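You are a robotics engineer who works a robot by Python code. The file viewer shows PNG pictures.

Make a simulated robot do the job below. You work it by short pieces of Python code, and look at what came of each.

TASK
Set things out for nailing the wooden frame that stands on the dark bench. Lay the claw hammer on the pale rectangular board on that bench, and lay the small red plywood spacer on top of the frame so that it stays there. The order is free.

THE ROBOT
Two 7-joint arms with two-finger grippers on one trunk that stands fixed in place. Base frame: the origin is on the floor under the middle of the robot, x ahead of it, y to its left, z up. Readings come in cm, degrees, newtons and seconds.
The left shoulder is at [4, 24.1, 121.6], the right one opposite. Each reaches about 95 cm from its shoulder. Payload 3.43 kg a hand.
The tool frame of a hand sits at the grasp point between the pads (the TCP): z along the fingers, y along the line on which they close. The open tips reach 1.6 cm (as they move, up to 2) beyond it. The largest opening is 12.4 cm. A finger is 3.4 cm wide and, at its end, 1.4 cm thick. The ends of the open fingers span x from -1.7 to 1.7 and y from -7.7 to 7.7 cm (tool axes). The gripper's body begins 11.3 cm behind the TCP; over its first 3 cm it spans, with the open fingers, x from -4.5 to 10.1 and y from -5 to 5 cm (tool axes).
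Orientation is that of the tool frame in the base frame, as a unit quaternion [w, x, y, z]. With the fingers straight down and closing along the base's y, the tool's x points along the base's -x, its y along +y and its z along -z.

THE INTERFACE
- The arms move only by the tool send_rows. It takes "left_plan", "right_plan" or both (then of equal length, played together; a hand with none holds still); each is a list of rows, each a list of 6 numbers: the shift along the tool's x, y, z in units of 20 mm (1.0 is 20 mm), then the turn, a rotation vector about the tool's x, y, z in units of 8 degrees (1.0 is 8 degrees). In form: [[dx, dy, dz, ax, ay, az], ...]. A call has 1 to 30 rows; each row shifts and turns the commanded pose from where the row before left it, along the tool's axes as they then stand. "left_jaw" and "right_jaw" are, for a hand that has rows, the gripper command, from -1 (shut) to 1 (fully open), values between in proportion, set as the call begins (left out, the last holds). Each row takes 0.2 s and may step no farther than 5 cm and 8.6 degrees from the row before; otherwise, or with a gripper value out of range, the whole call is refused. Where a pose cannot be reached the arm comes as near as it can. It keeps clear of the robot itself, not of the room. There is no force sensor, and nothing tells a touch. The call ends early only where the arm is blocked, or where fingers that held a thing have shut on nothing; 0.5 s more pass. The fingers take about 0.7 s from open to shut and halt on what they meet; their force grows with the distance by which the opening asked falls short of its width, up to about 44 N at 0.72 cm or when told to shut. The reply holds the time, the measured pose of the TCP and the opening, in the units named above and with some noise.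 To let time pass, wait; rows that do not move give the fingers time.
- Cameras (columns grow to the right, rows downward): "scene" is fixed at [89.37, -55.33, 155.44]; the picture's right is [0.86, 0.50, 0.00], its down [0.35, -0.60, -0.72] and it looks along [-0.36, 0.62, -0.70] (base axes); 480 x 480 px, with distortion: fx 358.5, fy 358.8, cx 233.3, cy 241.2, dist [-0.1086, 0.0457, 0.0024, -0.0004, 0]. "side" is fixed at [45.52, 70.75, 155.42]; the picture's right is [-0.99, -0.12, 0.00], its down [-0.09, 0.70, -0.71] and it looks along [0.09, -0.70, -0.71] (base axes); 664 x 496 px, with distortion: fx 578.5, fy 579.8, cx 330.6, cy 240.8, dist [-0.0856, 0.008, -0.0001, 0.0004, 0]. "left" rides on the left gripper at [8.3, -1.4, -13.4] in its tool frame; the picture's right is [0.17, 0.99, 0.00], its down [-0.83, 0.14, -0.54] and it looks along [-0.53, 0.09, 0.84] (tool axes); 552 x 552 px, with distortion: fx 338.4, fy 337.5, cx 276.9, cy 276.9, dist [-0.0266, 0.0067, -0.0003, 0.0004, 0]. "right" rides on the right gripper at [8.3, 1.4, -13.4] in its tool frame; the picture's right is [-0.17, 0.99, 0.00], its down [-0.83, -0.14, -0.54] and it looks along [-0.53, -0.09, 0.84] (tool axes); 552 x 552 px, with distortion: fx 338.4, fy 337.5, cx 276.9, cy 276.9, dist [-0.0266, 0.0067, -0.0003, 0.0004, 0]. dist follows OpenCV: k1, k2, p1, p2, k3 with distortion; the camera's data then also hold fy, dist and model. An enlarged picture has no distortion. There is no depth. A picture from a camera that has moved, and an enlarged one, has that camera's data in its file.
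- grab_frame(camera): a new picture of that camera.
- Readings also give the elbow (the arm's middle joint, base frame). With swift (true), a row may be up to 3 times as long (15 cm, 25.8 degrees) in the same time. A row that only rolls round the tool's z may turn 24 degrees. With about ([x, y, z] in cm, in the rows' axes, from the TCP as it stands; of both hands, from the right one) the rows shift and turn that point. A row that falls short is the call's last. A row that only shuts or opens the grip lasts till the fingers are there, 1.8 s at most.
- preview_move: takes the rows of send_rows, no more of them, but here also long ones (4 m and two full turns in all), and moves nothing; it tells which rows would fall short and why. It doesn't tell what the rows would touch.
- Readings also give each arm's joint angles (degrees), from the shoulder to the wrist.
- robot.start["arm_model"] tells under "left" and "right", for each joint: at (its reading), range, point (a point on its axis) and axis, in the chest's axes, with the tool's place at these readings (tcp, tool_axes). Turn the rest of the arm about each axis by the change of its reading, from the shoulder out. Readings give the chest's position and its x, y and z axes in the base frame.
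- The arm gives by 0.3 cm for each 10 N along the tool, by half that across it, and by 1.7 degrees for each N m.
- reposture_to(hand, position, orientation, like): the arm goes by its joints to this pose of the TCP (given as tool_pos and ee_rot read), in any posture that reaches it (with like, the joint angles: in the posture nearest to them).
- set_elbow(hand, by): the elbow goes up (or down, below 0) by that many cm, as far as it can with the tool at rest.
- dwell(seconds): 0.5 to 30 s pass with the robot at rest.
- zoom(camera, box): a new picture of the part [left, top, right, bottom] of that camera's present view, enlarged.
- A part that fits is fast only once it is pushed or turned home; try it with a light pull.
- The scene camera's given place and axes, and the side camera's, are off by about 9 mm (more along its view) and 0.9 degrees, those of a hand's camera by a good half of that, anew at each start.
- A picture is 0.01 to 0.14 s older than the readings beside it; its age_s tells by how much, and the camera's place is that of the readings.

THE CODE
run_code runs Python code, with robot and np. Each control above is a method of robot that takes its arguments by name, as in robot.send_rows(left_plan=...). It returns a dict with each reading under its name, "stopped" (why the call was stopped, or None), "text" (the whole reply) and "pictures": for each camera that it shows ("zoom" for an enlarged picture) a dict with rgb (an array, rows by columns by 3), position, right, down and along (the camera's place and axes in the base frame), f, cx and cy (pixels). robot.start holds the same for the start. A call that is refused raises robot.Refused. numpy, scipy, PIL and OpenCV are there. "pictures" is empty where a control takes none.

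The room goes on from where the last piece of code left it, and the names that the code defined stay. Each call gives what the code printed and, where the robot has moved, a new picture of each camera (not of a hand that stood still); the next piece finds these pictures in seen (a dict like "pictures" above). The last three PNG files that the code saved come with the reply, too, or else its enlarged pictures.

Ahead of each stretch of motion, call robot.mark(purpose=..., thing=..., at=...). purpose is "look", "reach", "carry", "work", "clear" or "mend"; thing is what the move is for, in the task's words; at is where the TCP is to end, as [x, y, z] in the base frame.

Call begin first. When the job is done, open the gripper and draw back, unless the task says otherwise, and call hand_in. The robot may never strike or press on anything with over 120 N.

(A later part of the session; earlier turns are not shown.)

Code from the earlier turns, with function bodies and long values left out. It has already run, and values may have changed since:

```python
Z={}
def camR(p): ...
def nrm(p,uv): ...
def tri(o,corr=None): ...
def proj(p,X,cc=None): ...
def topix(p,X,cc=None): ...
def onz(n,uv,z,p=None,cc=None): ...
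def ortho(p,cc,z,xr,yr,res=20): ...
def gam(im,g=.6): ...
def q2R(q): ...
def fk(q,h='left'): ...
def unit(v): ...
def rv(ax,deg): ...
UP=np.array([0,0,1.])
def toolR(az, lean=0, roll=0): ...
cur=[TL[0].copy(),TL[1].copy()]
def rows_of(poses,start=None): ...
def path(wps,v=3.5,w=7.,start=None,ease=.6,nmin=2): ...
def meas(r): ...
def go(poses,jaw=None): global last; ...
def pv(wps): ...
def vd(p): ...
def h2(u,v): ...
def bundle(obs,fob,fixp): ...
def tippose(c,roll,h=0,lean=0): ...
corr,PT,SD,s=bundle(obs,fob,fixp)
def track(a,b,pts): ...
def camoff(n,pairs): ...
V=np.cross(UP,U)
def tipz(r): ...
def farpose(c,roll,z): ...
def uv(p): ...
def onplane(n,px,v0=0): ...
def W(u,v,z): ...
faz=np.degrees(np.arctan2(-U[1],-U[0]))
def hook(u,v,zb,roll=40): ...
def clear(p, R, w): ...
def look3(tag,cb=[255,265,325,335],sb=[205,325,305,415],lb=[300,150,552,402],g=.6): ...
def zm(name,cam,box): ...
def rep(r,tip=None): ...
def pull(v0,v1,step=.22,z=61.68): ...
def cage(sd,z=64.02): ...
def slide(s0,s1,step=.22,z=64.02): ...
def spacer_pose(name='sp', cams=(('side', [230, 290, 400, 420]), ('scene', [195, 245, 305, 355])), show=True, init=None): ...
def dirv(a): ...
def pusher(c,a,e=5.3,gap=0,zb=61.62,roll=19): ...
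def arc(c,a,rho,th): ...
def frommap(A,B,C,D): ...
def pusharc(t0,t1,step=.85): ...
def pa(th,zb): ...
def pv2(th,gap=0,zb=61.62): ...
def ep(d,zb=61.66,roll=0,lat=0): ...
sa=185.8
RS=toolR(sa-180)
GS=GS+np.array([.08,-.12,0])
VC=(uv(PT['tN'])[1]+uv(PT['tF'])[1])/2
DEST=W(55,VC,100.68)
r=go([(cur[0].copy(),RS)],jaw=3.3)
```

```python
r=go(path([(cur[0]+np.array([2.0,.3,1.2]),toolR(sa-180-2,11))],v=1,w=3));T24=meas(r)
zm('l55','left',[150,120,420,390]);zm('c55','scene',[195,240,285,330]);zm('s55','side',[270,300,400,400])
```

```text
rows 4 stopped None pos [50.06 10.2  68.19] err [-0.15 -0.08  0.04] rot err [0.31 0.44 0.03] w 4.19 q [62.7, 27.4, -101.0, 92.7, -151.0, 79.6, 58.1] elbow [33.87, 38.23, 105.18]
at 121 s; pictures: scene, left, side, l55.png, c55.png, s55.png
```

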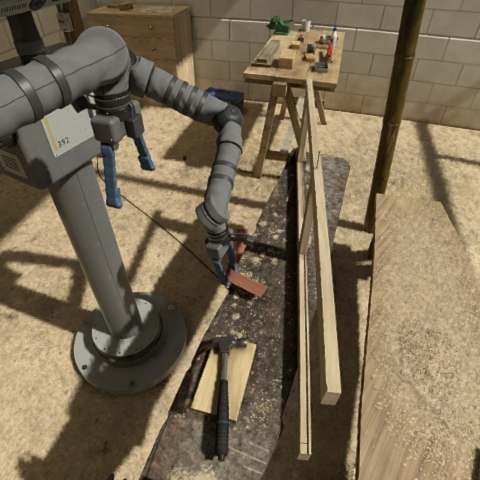

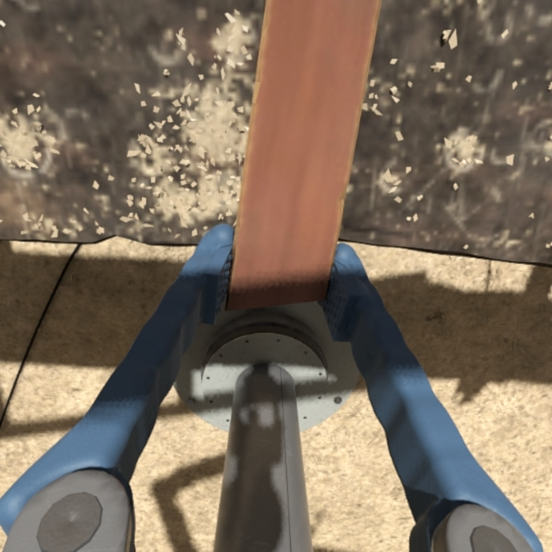

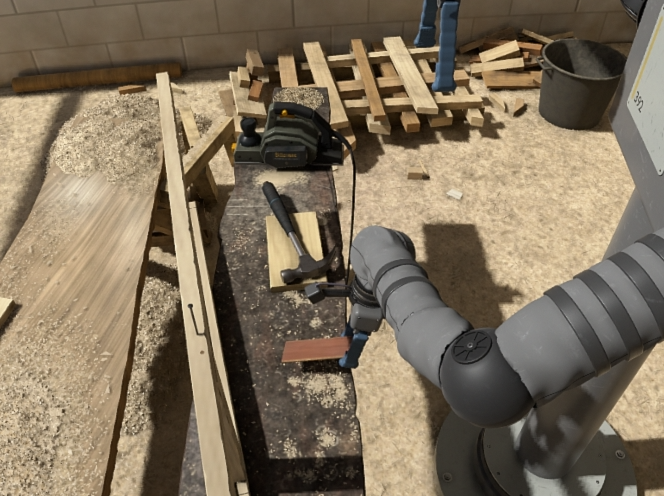

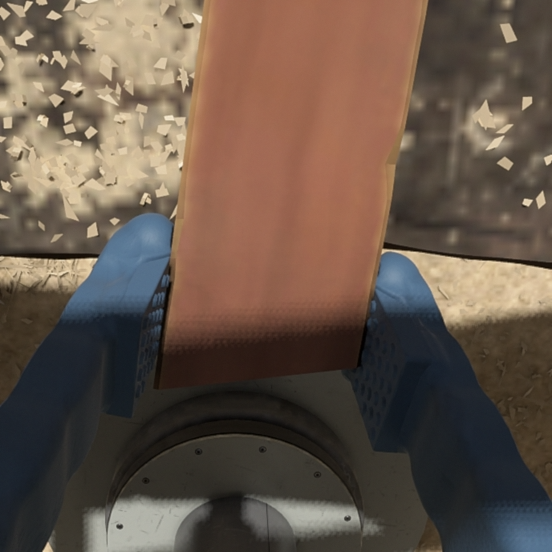

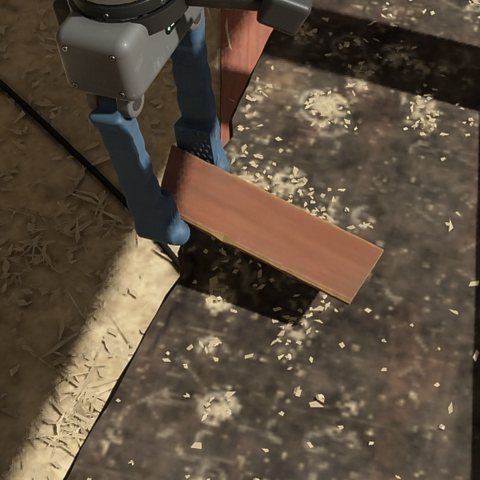

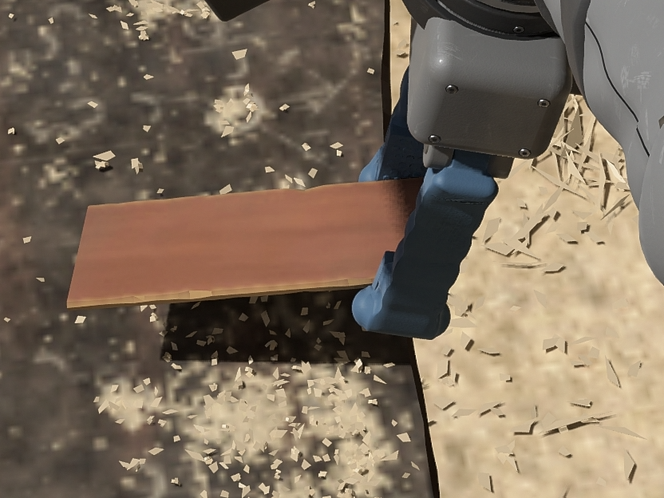

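```python
inT=lambda T,X:T[1].T@(X-T[0])
hA=tri([('s55',(67,304)),('c55',(382,251))],corr);hB=tri([('s55',(87,206)),('c55',(351,302))],corr);hD=tri([('l55',(156,388)),('c55',(171,145))],corr)
print(hA[1],hB[1],hD[1]);hA,hB,hD=[inT(T24,x[0]) for x in(hA,hB,hD)];print(hA.round(2),hB.round(2),hD.round(2))
ax=unit(hA-hD);LEAN=np.degrees(np.arctan2(ax[2],ax[0]));print('lean',LEAN,'yaw',np.degrees(np.arcsin(ax[1])),'len',np.linalg.norm(hA-hD))
RD=toolR(faz,LEAN);print([(RD@x).round(2) for x in(hA,hB,hD)])
DEST=W(54,VC,100.33+.38-(RD@(hA+hD)/2)[2]);print(DEST)
ps=path([(W(52,17.5,80),toolR(-22,15)),(W(53.5,12,98),toolR(-55,LEAN)),(W(54,6.5,105),toolR(faz+2,LEAN)),(W(54,1,105.6),RD),(DEST+UP*3.9,RD)],v=2.6,w=6)
def sclear(p,R):
    out=[]
    for t in np.linspace(0,1,6):
        for q in (hD+(hA-hD)*t,hD+(hA-hD)*t+hB-hA):
            a=uv(p+R@q);out.append(np.linalg.norm(a-np.clip(a,(0,-2.2,61),(120,.3,100.4))))
    return round(float(min(out)),1)
print(len(ps),[clear(p,R,4.2) for p,R in ps],[sclear(p,R) for p,R in ps])
t=pv(ps+[(DEST,RD)])
if 'every row is in reach' in t['text'] and min(clear(p,R,4.2) for p,R in ps)>1.4 and min(sclear(p,R) for p,R in ps)>3:
    robot.mark(purpose='carry',thing='small red plywood spacer',at=DEST.round(1).tolist())
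    r=go(ps);T25=meas(r)
    look3('56',cb=[280,140,360,220],sb=[120,180,270,350],lb=[90,0,490,400],g=.85)
```

```text
[0.04, 0.04] [0.0, 0.0] [0.04, 0.04]
[11.91 -2.35  4.95] [11.69  2.03  4.86] [-1.5  -2.16 -0.56]
lean 22.329891667842144 yaw -0.7475253168184335 len 14.502259147267038
[array([  7.12, -11.  ,  -0.05]), array([  2.99, -12.46,  -0.05]), array([ 1.38,  2.31, -0.05])]
[ 70.59901959  23.1322248  100.76180918]
19 [16.53, 14.68, 12.57, 10.88, 9.69, 8.49, 7.94, 7.55, 7.81, 9.0, 8.91, 7.92, 6.8, 5.51, 4.34, 3.16, 2.83, 2.74, 2.29] [9.3, 8.5, 7.7, 7.1, 6.6, 6.3, 6.2, 6.2, 6.4, 6.5, 6.6, 6.7, 6.2, 5.7, 5.8, 5.3, 5.1, 5.0, 4.3]
every row is in reach
rows 19 stopped None pos [ 70.75  22.92 104.63] err [ 0.15 -0.21 -0.03] rot err [0.17 0.22 0.23] w 4.19 q [97.4, 34.6, -94.6, 59.3, -96.5, 91.5, -71.2] elbow [35.77, 42.56, 125.3]
at 125 s; pictures: scene, left, side, c56.png, s56.png, l56.png
```

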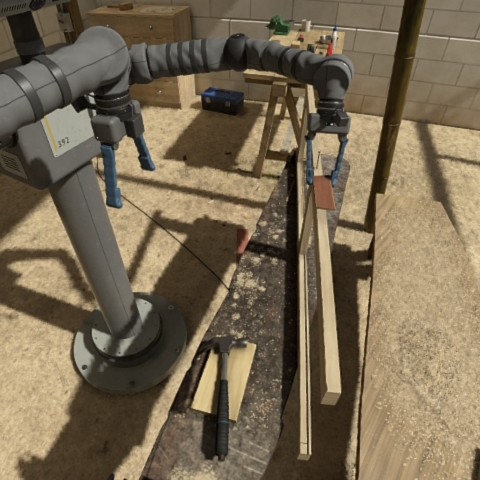

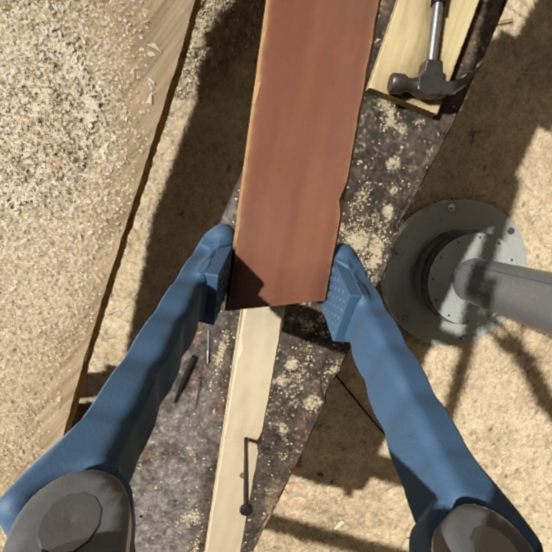

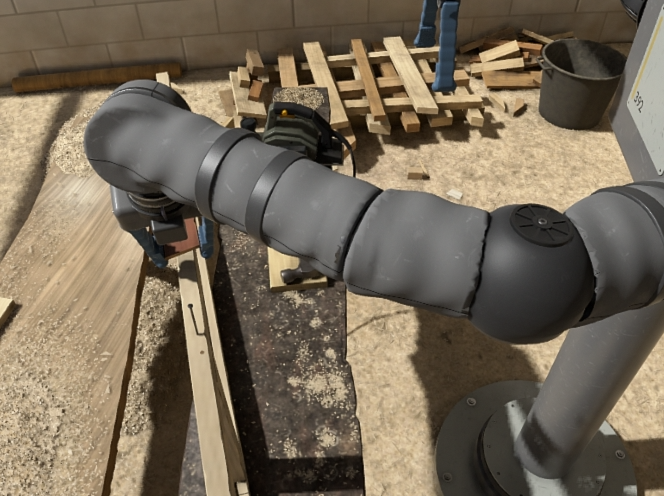

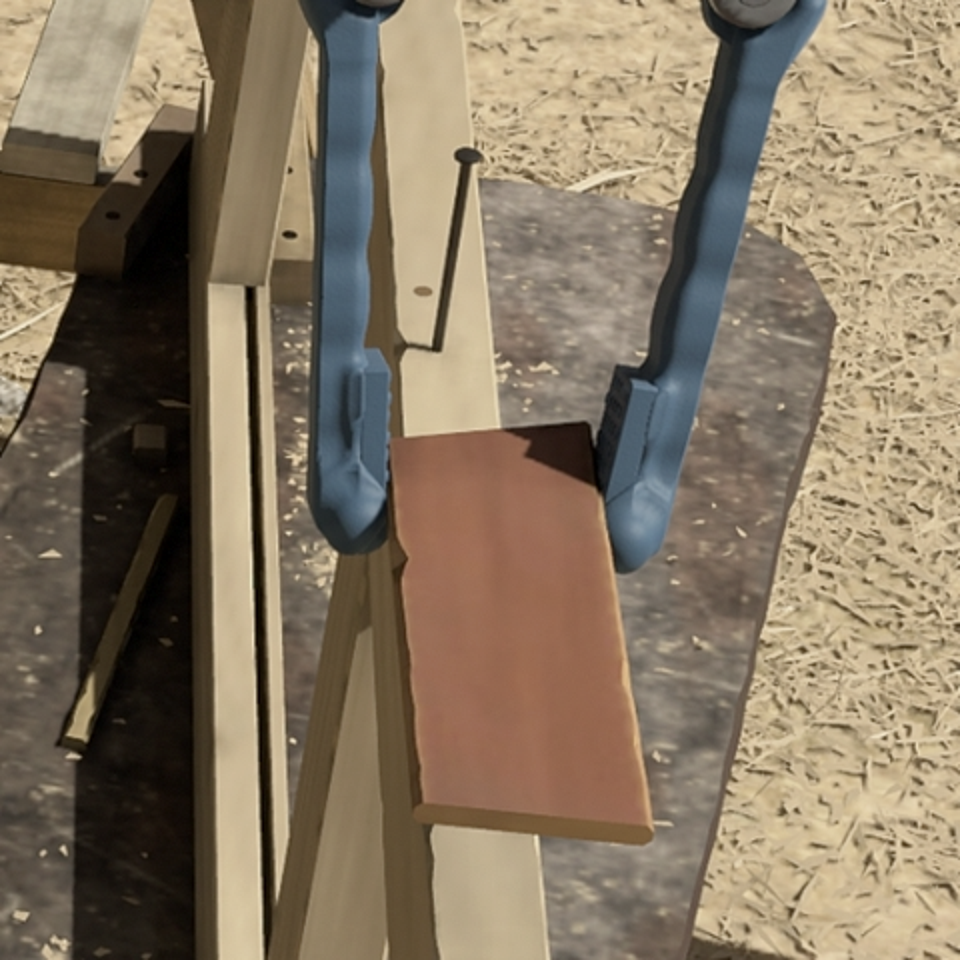

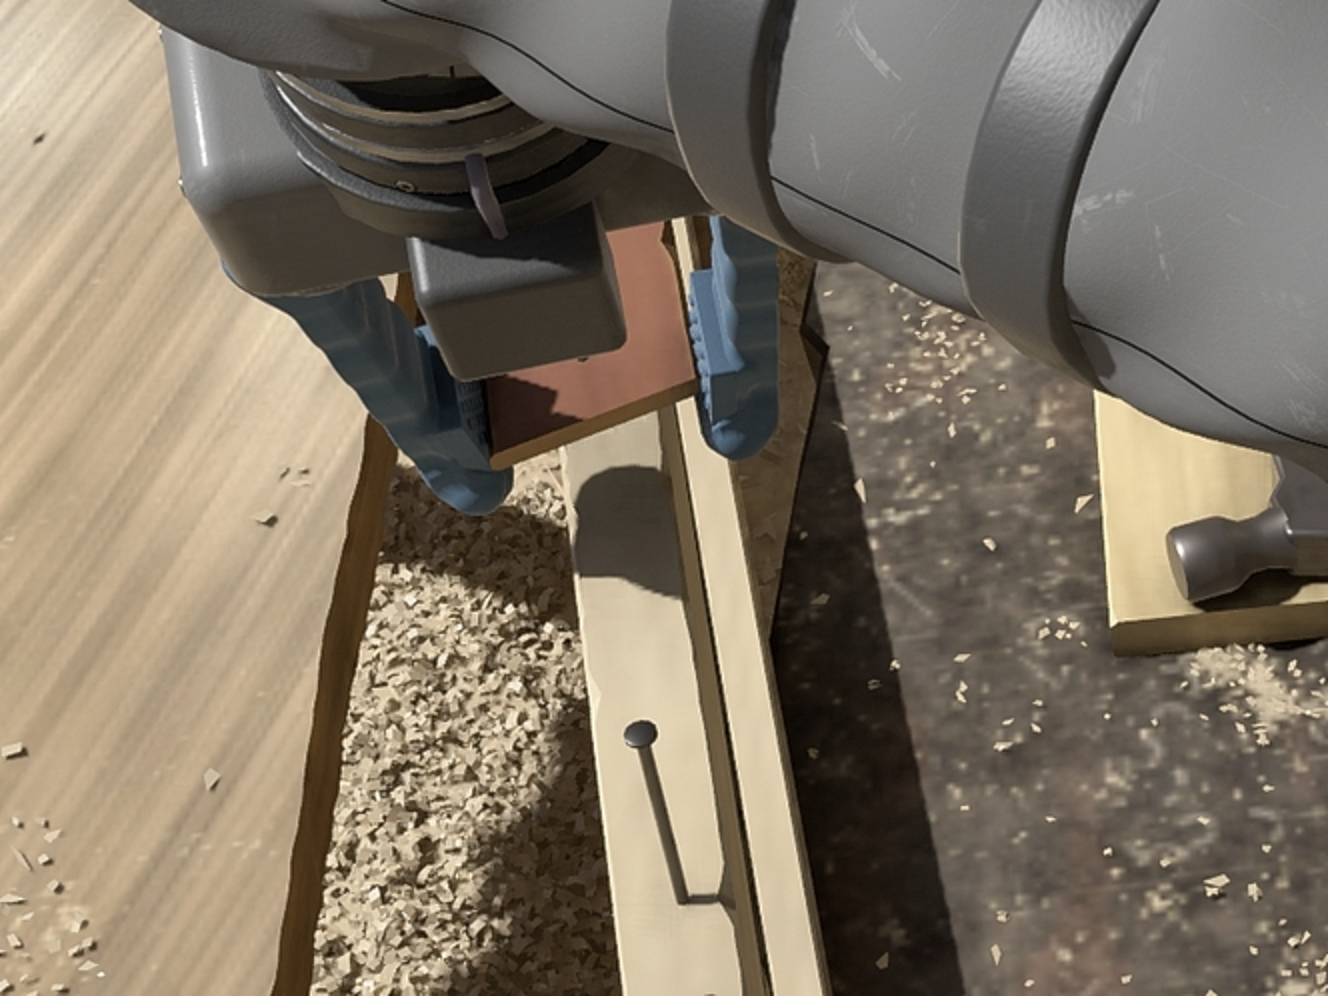

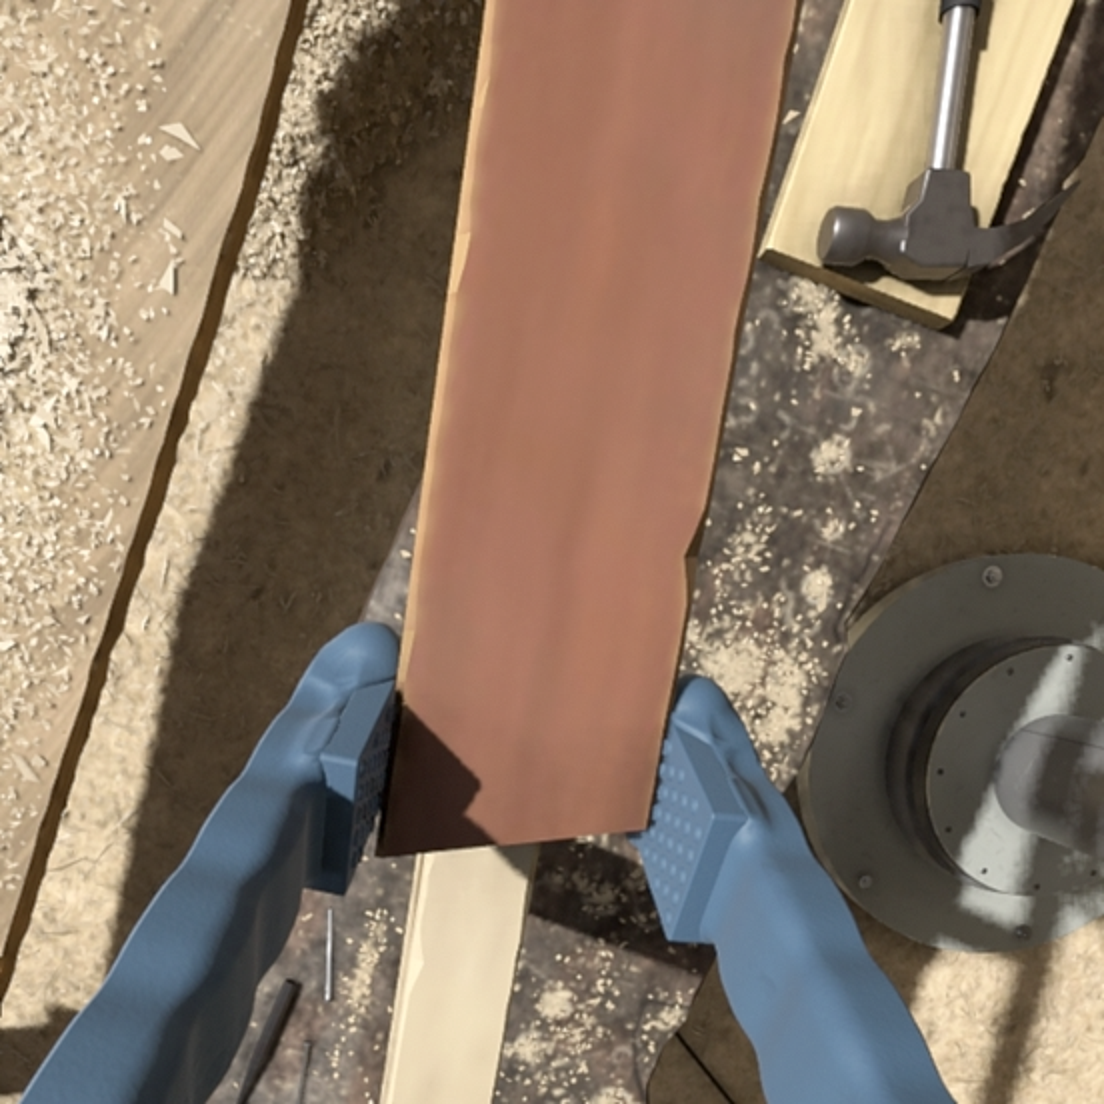

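```python
wD=tri([('c56',h2(590,421)),('s56',h2(489,456)),('l56',h2(377,857))],corr);wC=tri([('c56',h2(390,438)),('s56',h2(694,378)),('l56',h2(646,831))],corr)
nb=tri([('c56',h2(437,350)),('s56',h2(683,903))],corr);print('D',uv(wD[0]).round(2),wD[1],'C',uv(wC[0]).round(2),wC[1],'nail base',uv(nb[0]).round(2),nb[1])
Z['l57']=seen['left'];print(uv(tri([('c56',h2(437,350)),('s56',h2(683,903)),('l57',(246,439))],corr)[0]).round(2))
for z in (104.3,104.6,104.9):
    a=onz('c56',h2(653,827),z);b=onz('c56',h2(417,804),z);print(z,uv(a).round(2),uv(b).round(2),np.linalg.norm(a-wD[0]).round(2))
print('pred',[uv(T25[0]+T25[1]@x).round(2) for x in(hA,hB,hD)])
zr=100.3
for n,p1,p2 in [('c56',(402,400),(497,400)),('c56',(433,870),(541,870)),('c56',(436,950),(547,950)),('s56',(584,640),(690,640)),('s56',(561,450),(657,415)),('l56',(411,900),(528,900)),('l56',(382,1100),(494,1100))]:
    a=uv(onz(n,h2(*p1),zr));b=uv(onz(n,h2(*p2),zr));print(n,a.round(2),b.round(2),'mid',((a[1]+b[1])/2).round(2))
```

```text
D [ 55.4   -3.13 104.6 ] [0.07, 0.13, 0.19] C [ 54.24   1.29 104.61] [0.08, 0.12, 0.19] nail base [ 64.87  -0.95 100.34] [0.01, 0.01]
[ 64.84  -0.85 100.35]
104.3 [ 41.5   -3.52 104.3 ] [ 41.68   1.07 104.3 ] 13.91
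104.6 [ 41.12  -3.43 104.6 ] [ 41.29   1.13 104.6 ] 14.29
104.9 [ 40.73  -3.34 104.9 ] [ 40.9    1.19 104.9 ] 14.68
pred [array([ 40.86,  -3.38, 104.52]), array([ 41.08,   0.99, 104.53]), array([ 55.36,  -3.13, 104.58])]
c56 [ 6.260e+01 -2.000e-02  1.003e+02] [ 62.87  -2.29 100.3 ] mid -1.16
c56 [ 44.65   0.   100.3 ] [ 44.92  -2.25 100.3 ] mid -1.12
c56 [4.203e+01 5.000e-02 1.003e+02] [ 42.31  -2.21 100.3 ] mid -1.08
s56 [ 57.23  -2.26 100.3 ] [ 5.787e+01 -4.000e-02  1.003e+02] mid -1.15
s56 [ 51.32  -2.25 100.3 ] [ 5.081e+01 -1.000e-02  1.003e+02] mid -1.13
l56 [ 57.48  -2.25 100.3 ] [ 57.1    0.29 100.3 ] mid -0.98
l56 [ 62.27  -2.19 100.3 ] [ 61.93   0.34 100.3 ] mid -0.93
at 125 s; pictures: none, as the robot has not moved
```

```python
RD=toolR(faz-1,LEAN);p0=cur[0]-V*.12
r=go([(p0-UP*h,RD) for h in (.5,1.3,2.1,2.8,3.3,3.6,3.75)]);T26=meas(r)
print('pred',[uv(T26[0]+T26[1]@x).round(2) for x in(hA,hB,hD)])
look3('58',cb=[292,170,352,230],sb=[140,225,245,320],lb=[160,170,400,410],g=.85)
```

```text
rows 7 stopped None pos [ 70.78  23.14 100.86] err [ 0.07 -0.04 -0.05] rot err [0.21 0.19 0.23] w 4.19 q [93.9, 34.9, -94.3, 59.4, -96.3, 88.3, -72.0] elbow [35.81, 42.77, 123.44]
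pred [array([ 41.01,  -3.27, 100.74]), array([ 41.31,   1.1 , 100.75]), array([ 55.51,  -3.27, 100.81])]
at 127 s; pictures: scene, left, side, c58.png, s58.png, l58.png
```

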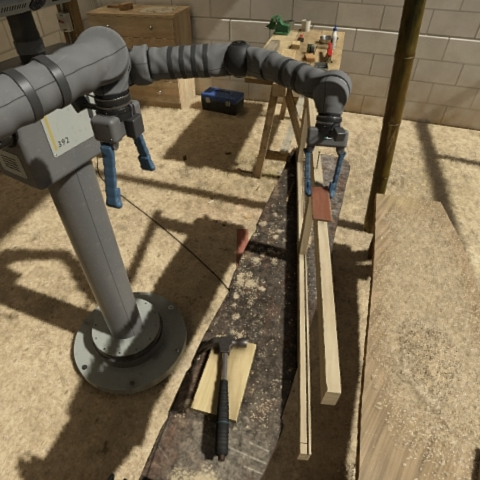

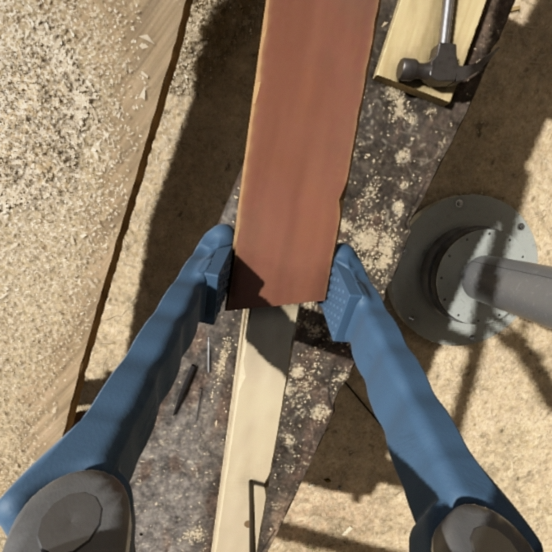

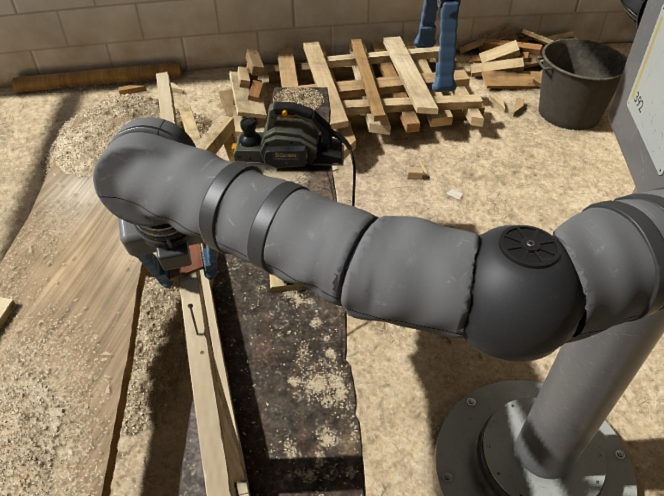

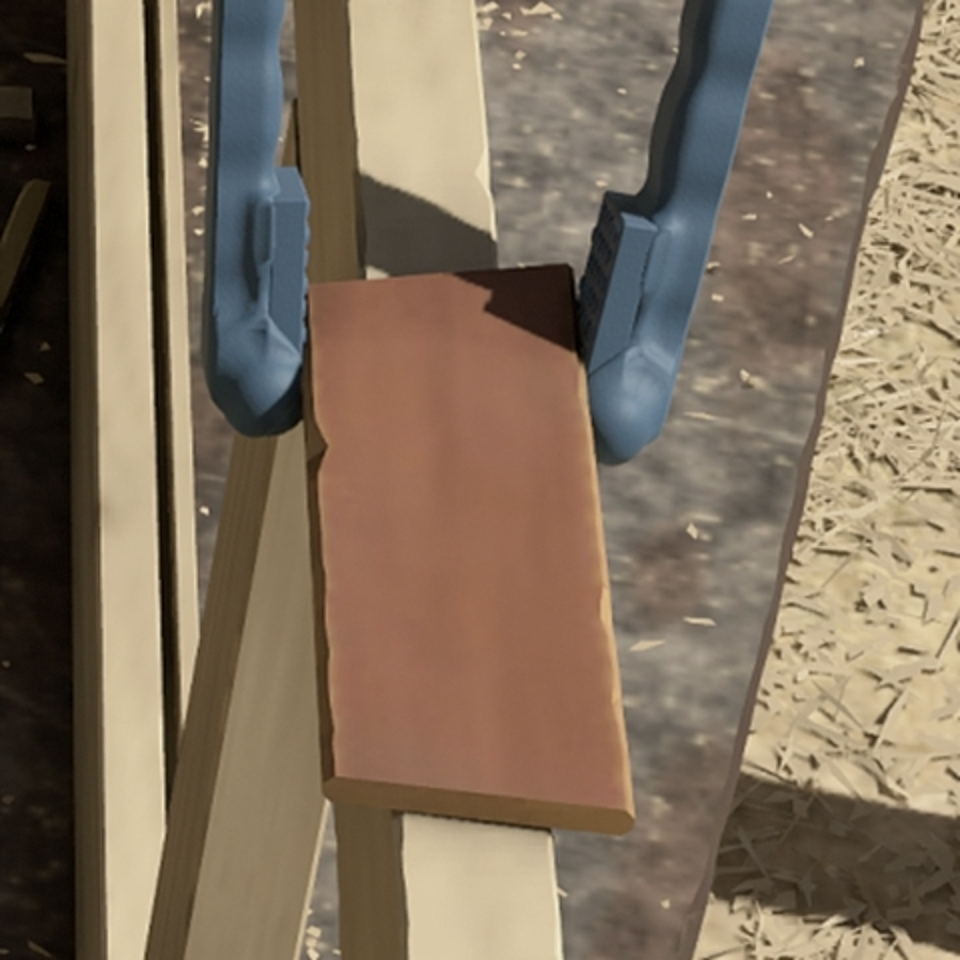

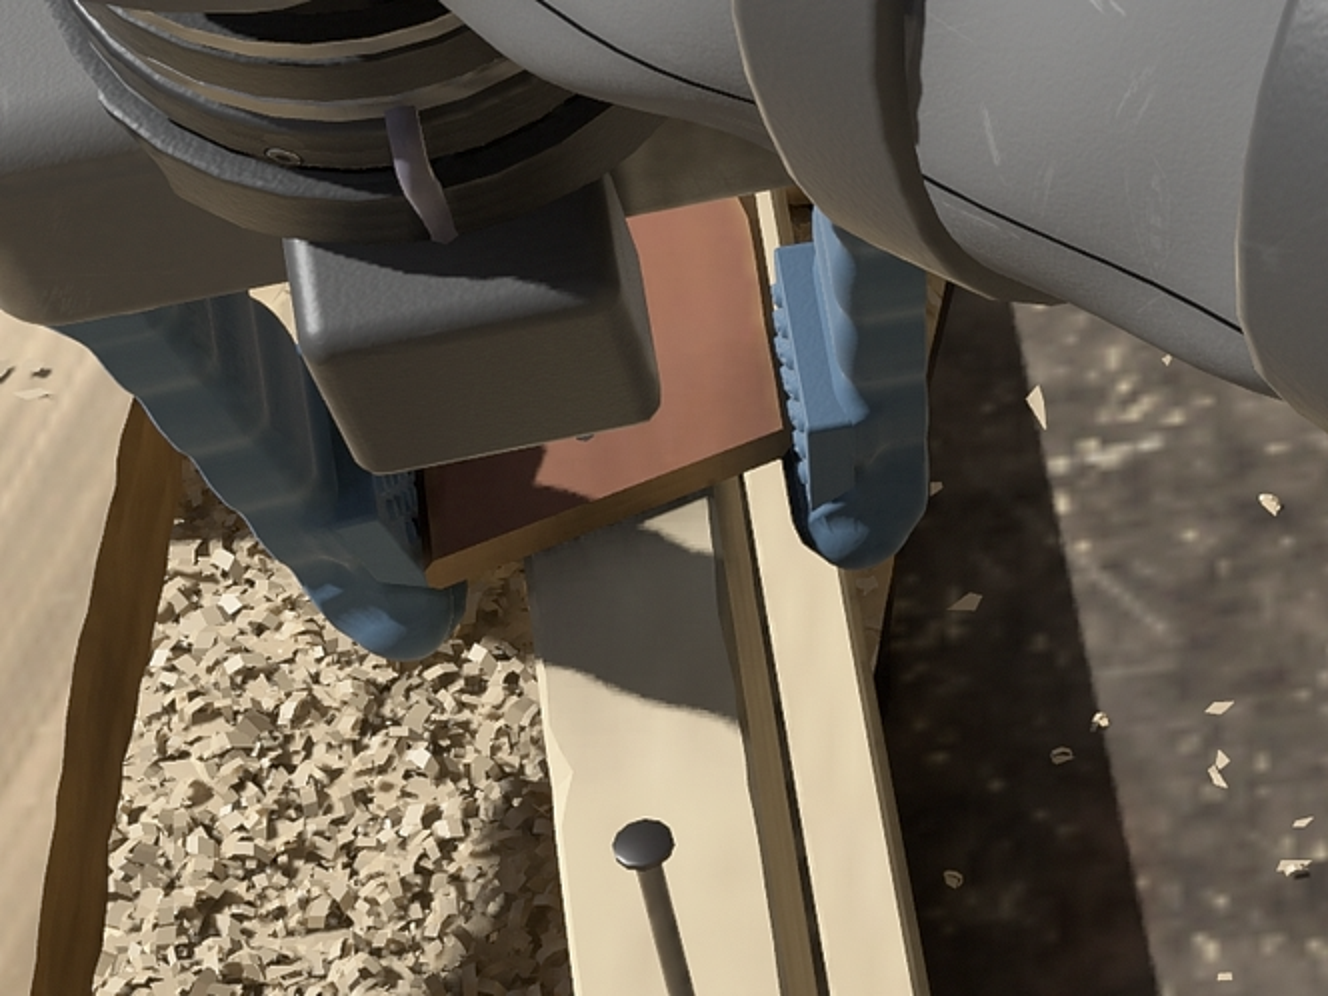

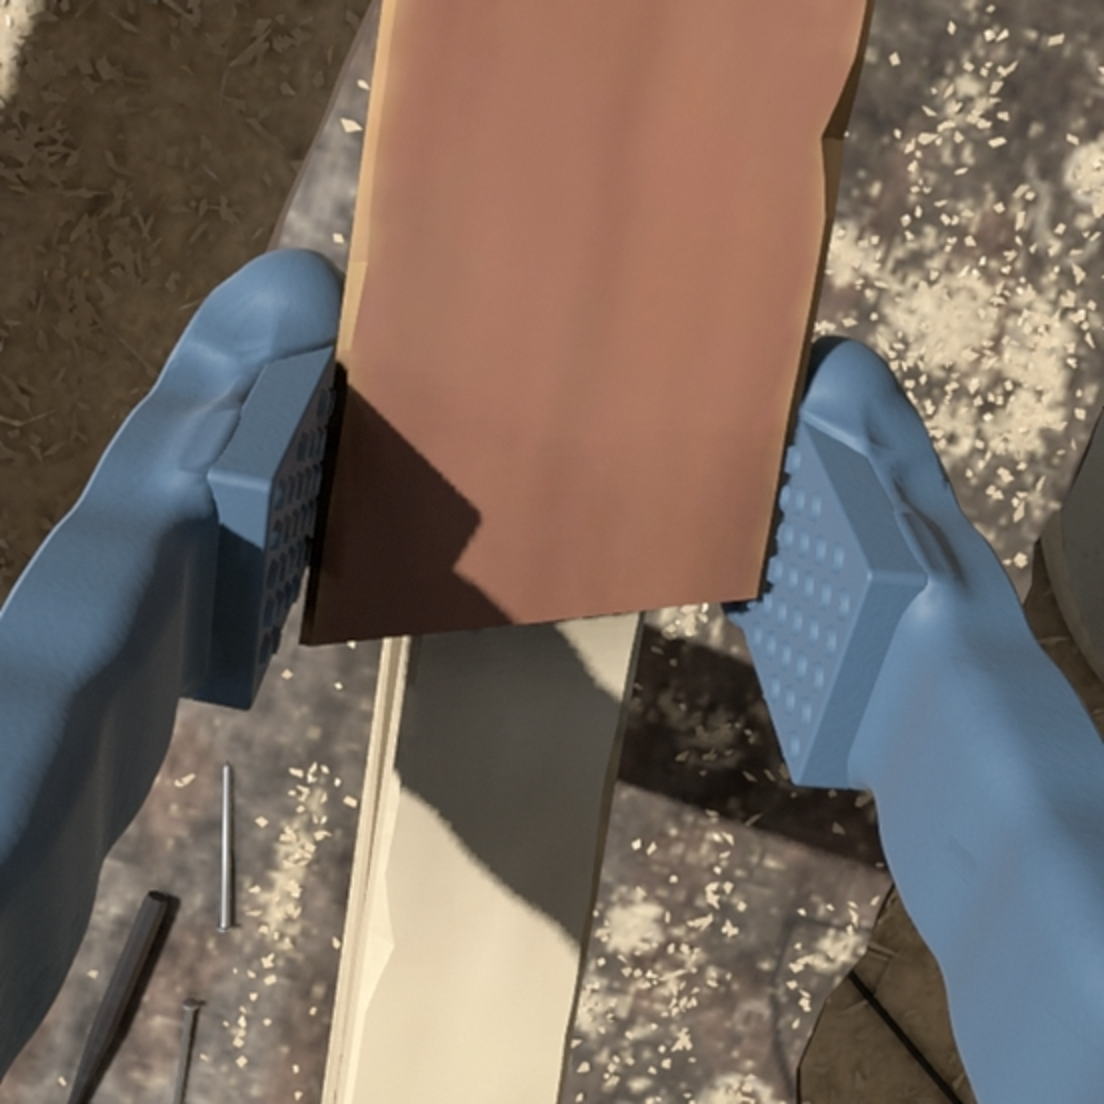

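```python
p0=cur[0].copy();END=W(54,22,114)
robot.mark(purpose='clear',thing='small red plywood spacer',at=END.round(1).tolist())
r=go([(p0,RD)],jaw=7.5)
ps=path([(p0+UP*5,RD),(p0+UP*8.5+V*3,RD),(END,toolR(faz-5,10))],v=2.8)
print([clear(p,R,12.4) for p,R in ps],[clear(p,R,7.5) for p,R in ps])
t=pv(ps)
if r['left_gripper_width']>7 and 'every row is in reach' in t['text']:
    r=go(ps,jaw=12.4)
zm('c60','scene',[280,150,370,240]);zm('s60','side',[120,180,260,340]);zm('c61','scene',[150,320,310,480])
```

```text
rows 1 stopped None pos [ 70.75  23.09 100.78] err [ 0.04 -0.09 -0.13] rot err [0.29 0.16 0.41] w 7.53 q [93.8, 34.9, -94.3, 59.4, -96.4, 88.2, -71.9] elbow [36.07, 42.46, 123.47]
[4.87, 5.68, 6.75, 7.27, 8.16, 9.2, 10.55, 12.41, 14.72, 16.8, 18.3] [2.48, 3.71, 5.55, 7.0, 8.16, 9.58, 11.48, 13.76, 16.37, 18.63, 20.23]
every row is in reach
rows 11 stopped None pos [ 49.48  14.24 113.86] err [ 0.05 -0.09 -0.14] rot err [ 0.32 -0.04  0.06] w 12.39 q [114.7, 42.1, -95.5, 105.2, -100.8, 104.5, -41.9] elbow [30.97, 46.31, 133.39]
at 131 s; pictures: scene, left, side, c60.png, s60.png, c61.png
```

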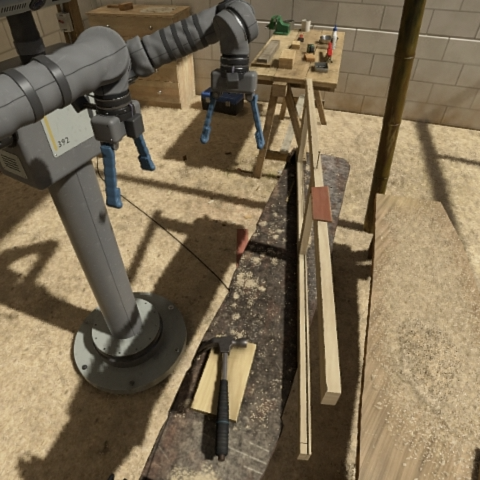

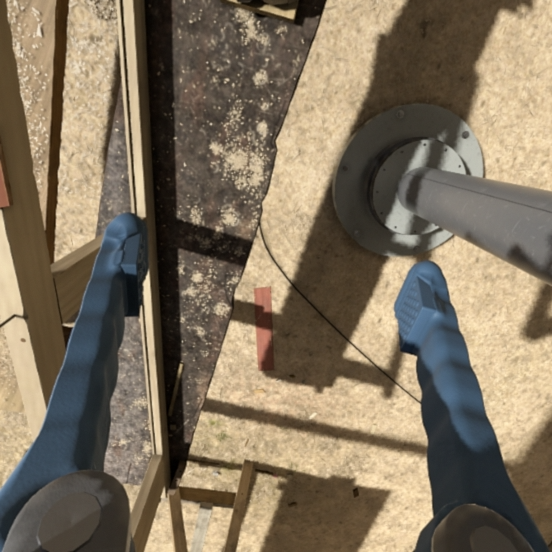

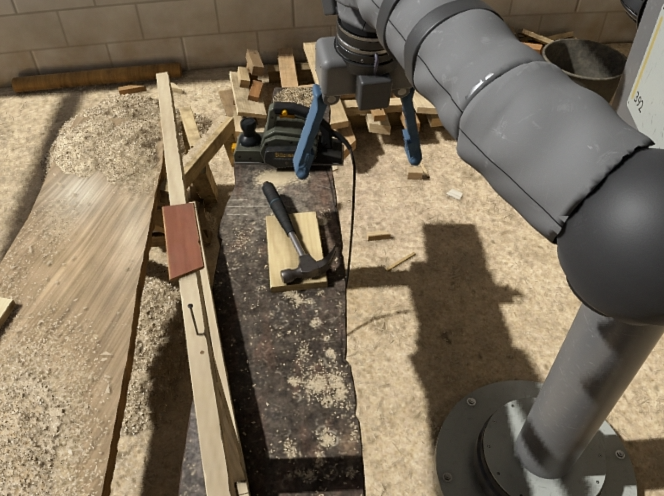

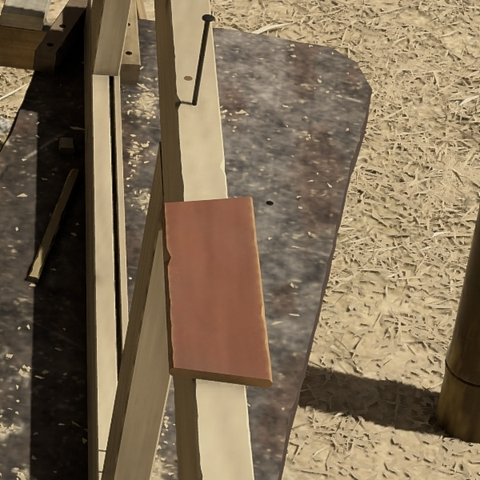

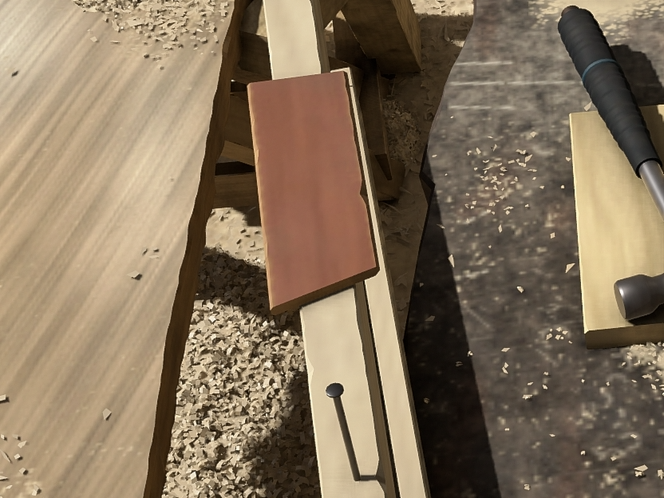

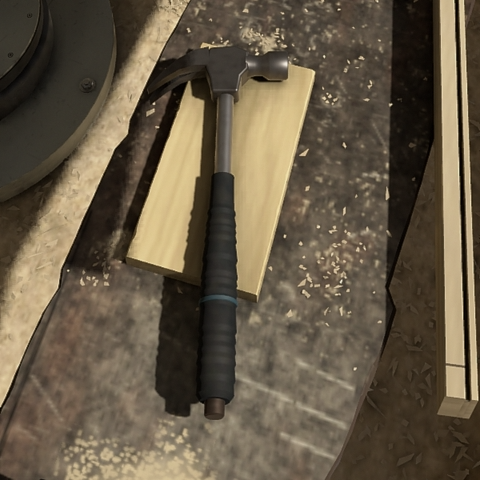

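```python
robot.dwell(seconds=2)
zm('c62','scene',[280,150,370,240]);zm('c63','scene',[150,320,310,480])
print('drift px',(track('c60','c62',[(251,197),(165,203),(272,381),(170,368)])-[(251,197),(165,203),(272,381),(170,368)]).round(2).tolist(),(track('c61','c63',[(214,410),(287,65)])-[(214,410),(287,65)]).round(2).tolist())
for k,o in dict(A=[('c60',(271,380)),('s60',(247,84))],B=[('c60',(170,367)),('s60',(344,71))],C=[('c60',(165,203)),('s60',(377,266))],D=[('c60',(251,197)),('s60',(271,307))]).items(): print(k,uv(tri(o,corr)[0]).round(2))
print('nail head shift',(tri([('c60',(207,18)),('s60',(334,390))],corr)[0]-PT['nh']).round(2))
print('board shift',(onz('c61',(126,257),63.6)-PT['bB']).round(2),(onz('c61',(315,70),63.6)-PT['bD']).round(2))
```

```text
drift px [[-0.01, -0.01], [0.01, 0.01], [0.01, 0.01], [0.0, 0.02]] [[-0.0, -0.0], [0.0, -0.0]]
A [ 41.17  -3.33 100.85]
B [ 41.53   1.17 100.85]
C [ 54.49   1.09 100.87]
D [ 55.57  -3.34 100.87]
nail head shift [-0.04  0.01  0.01]
board shift [-0.05 -0.02 -0.01] [ 0.03  0.07 -0.01]
at 133 s; pictures: scene, side, c62.png, c63.png
```

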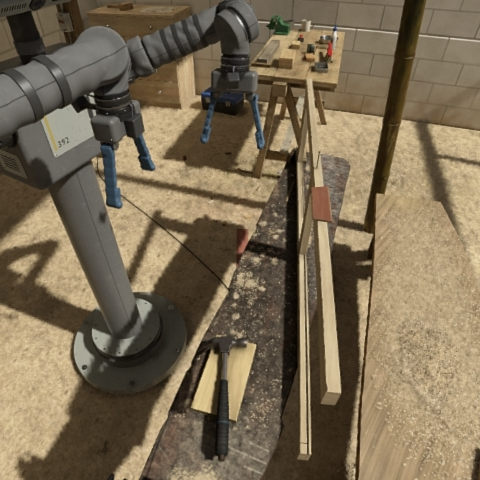

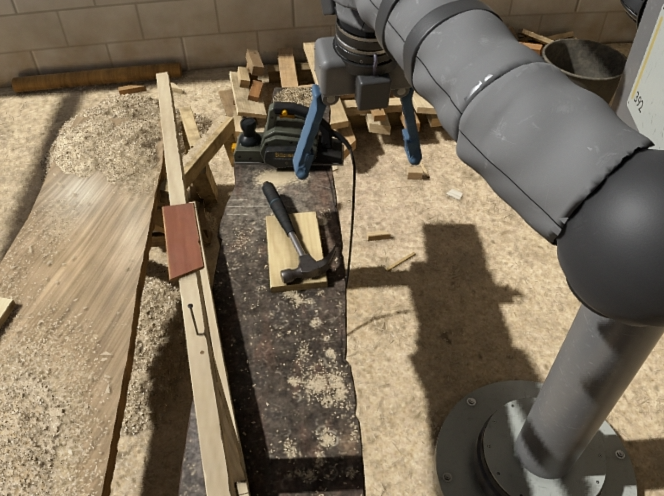

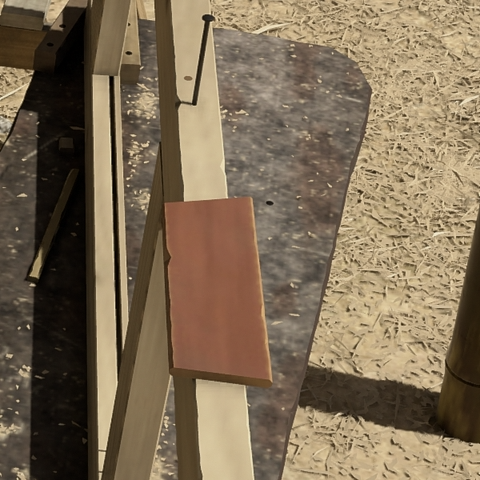

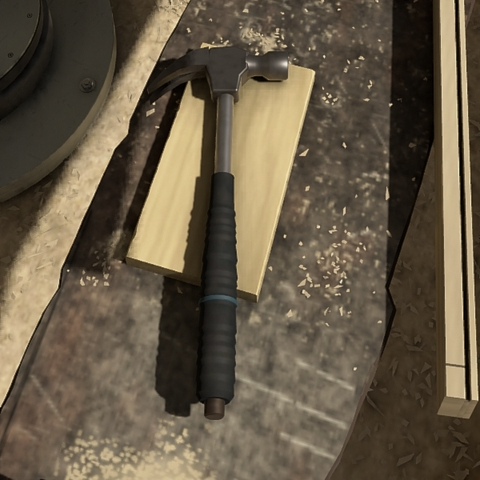

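Request:
hand_in()

```text
Handed in.
```

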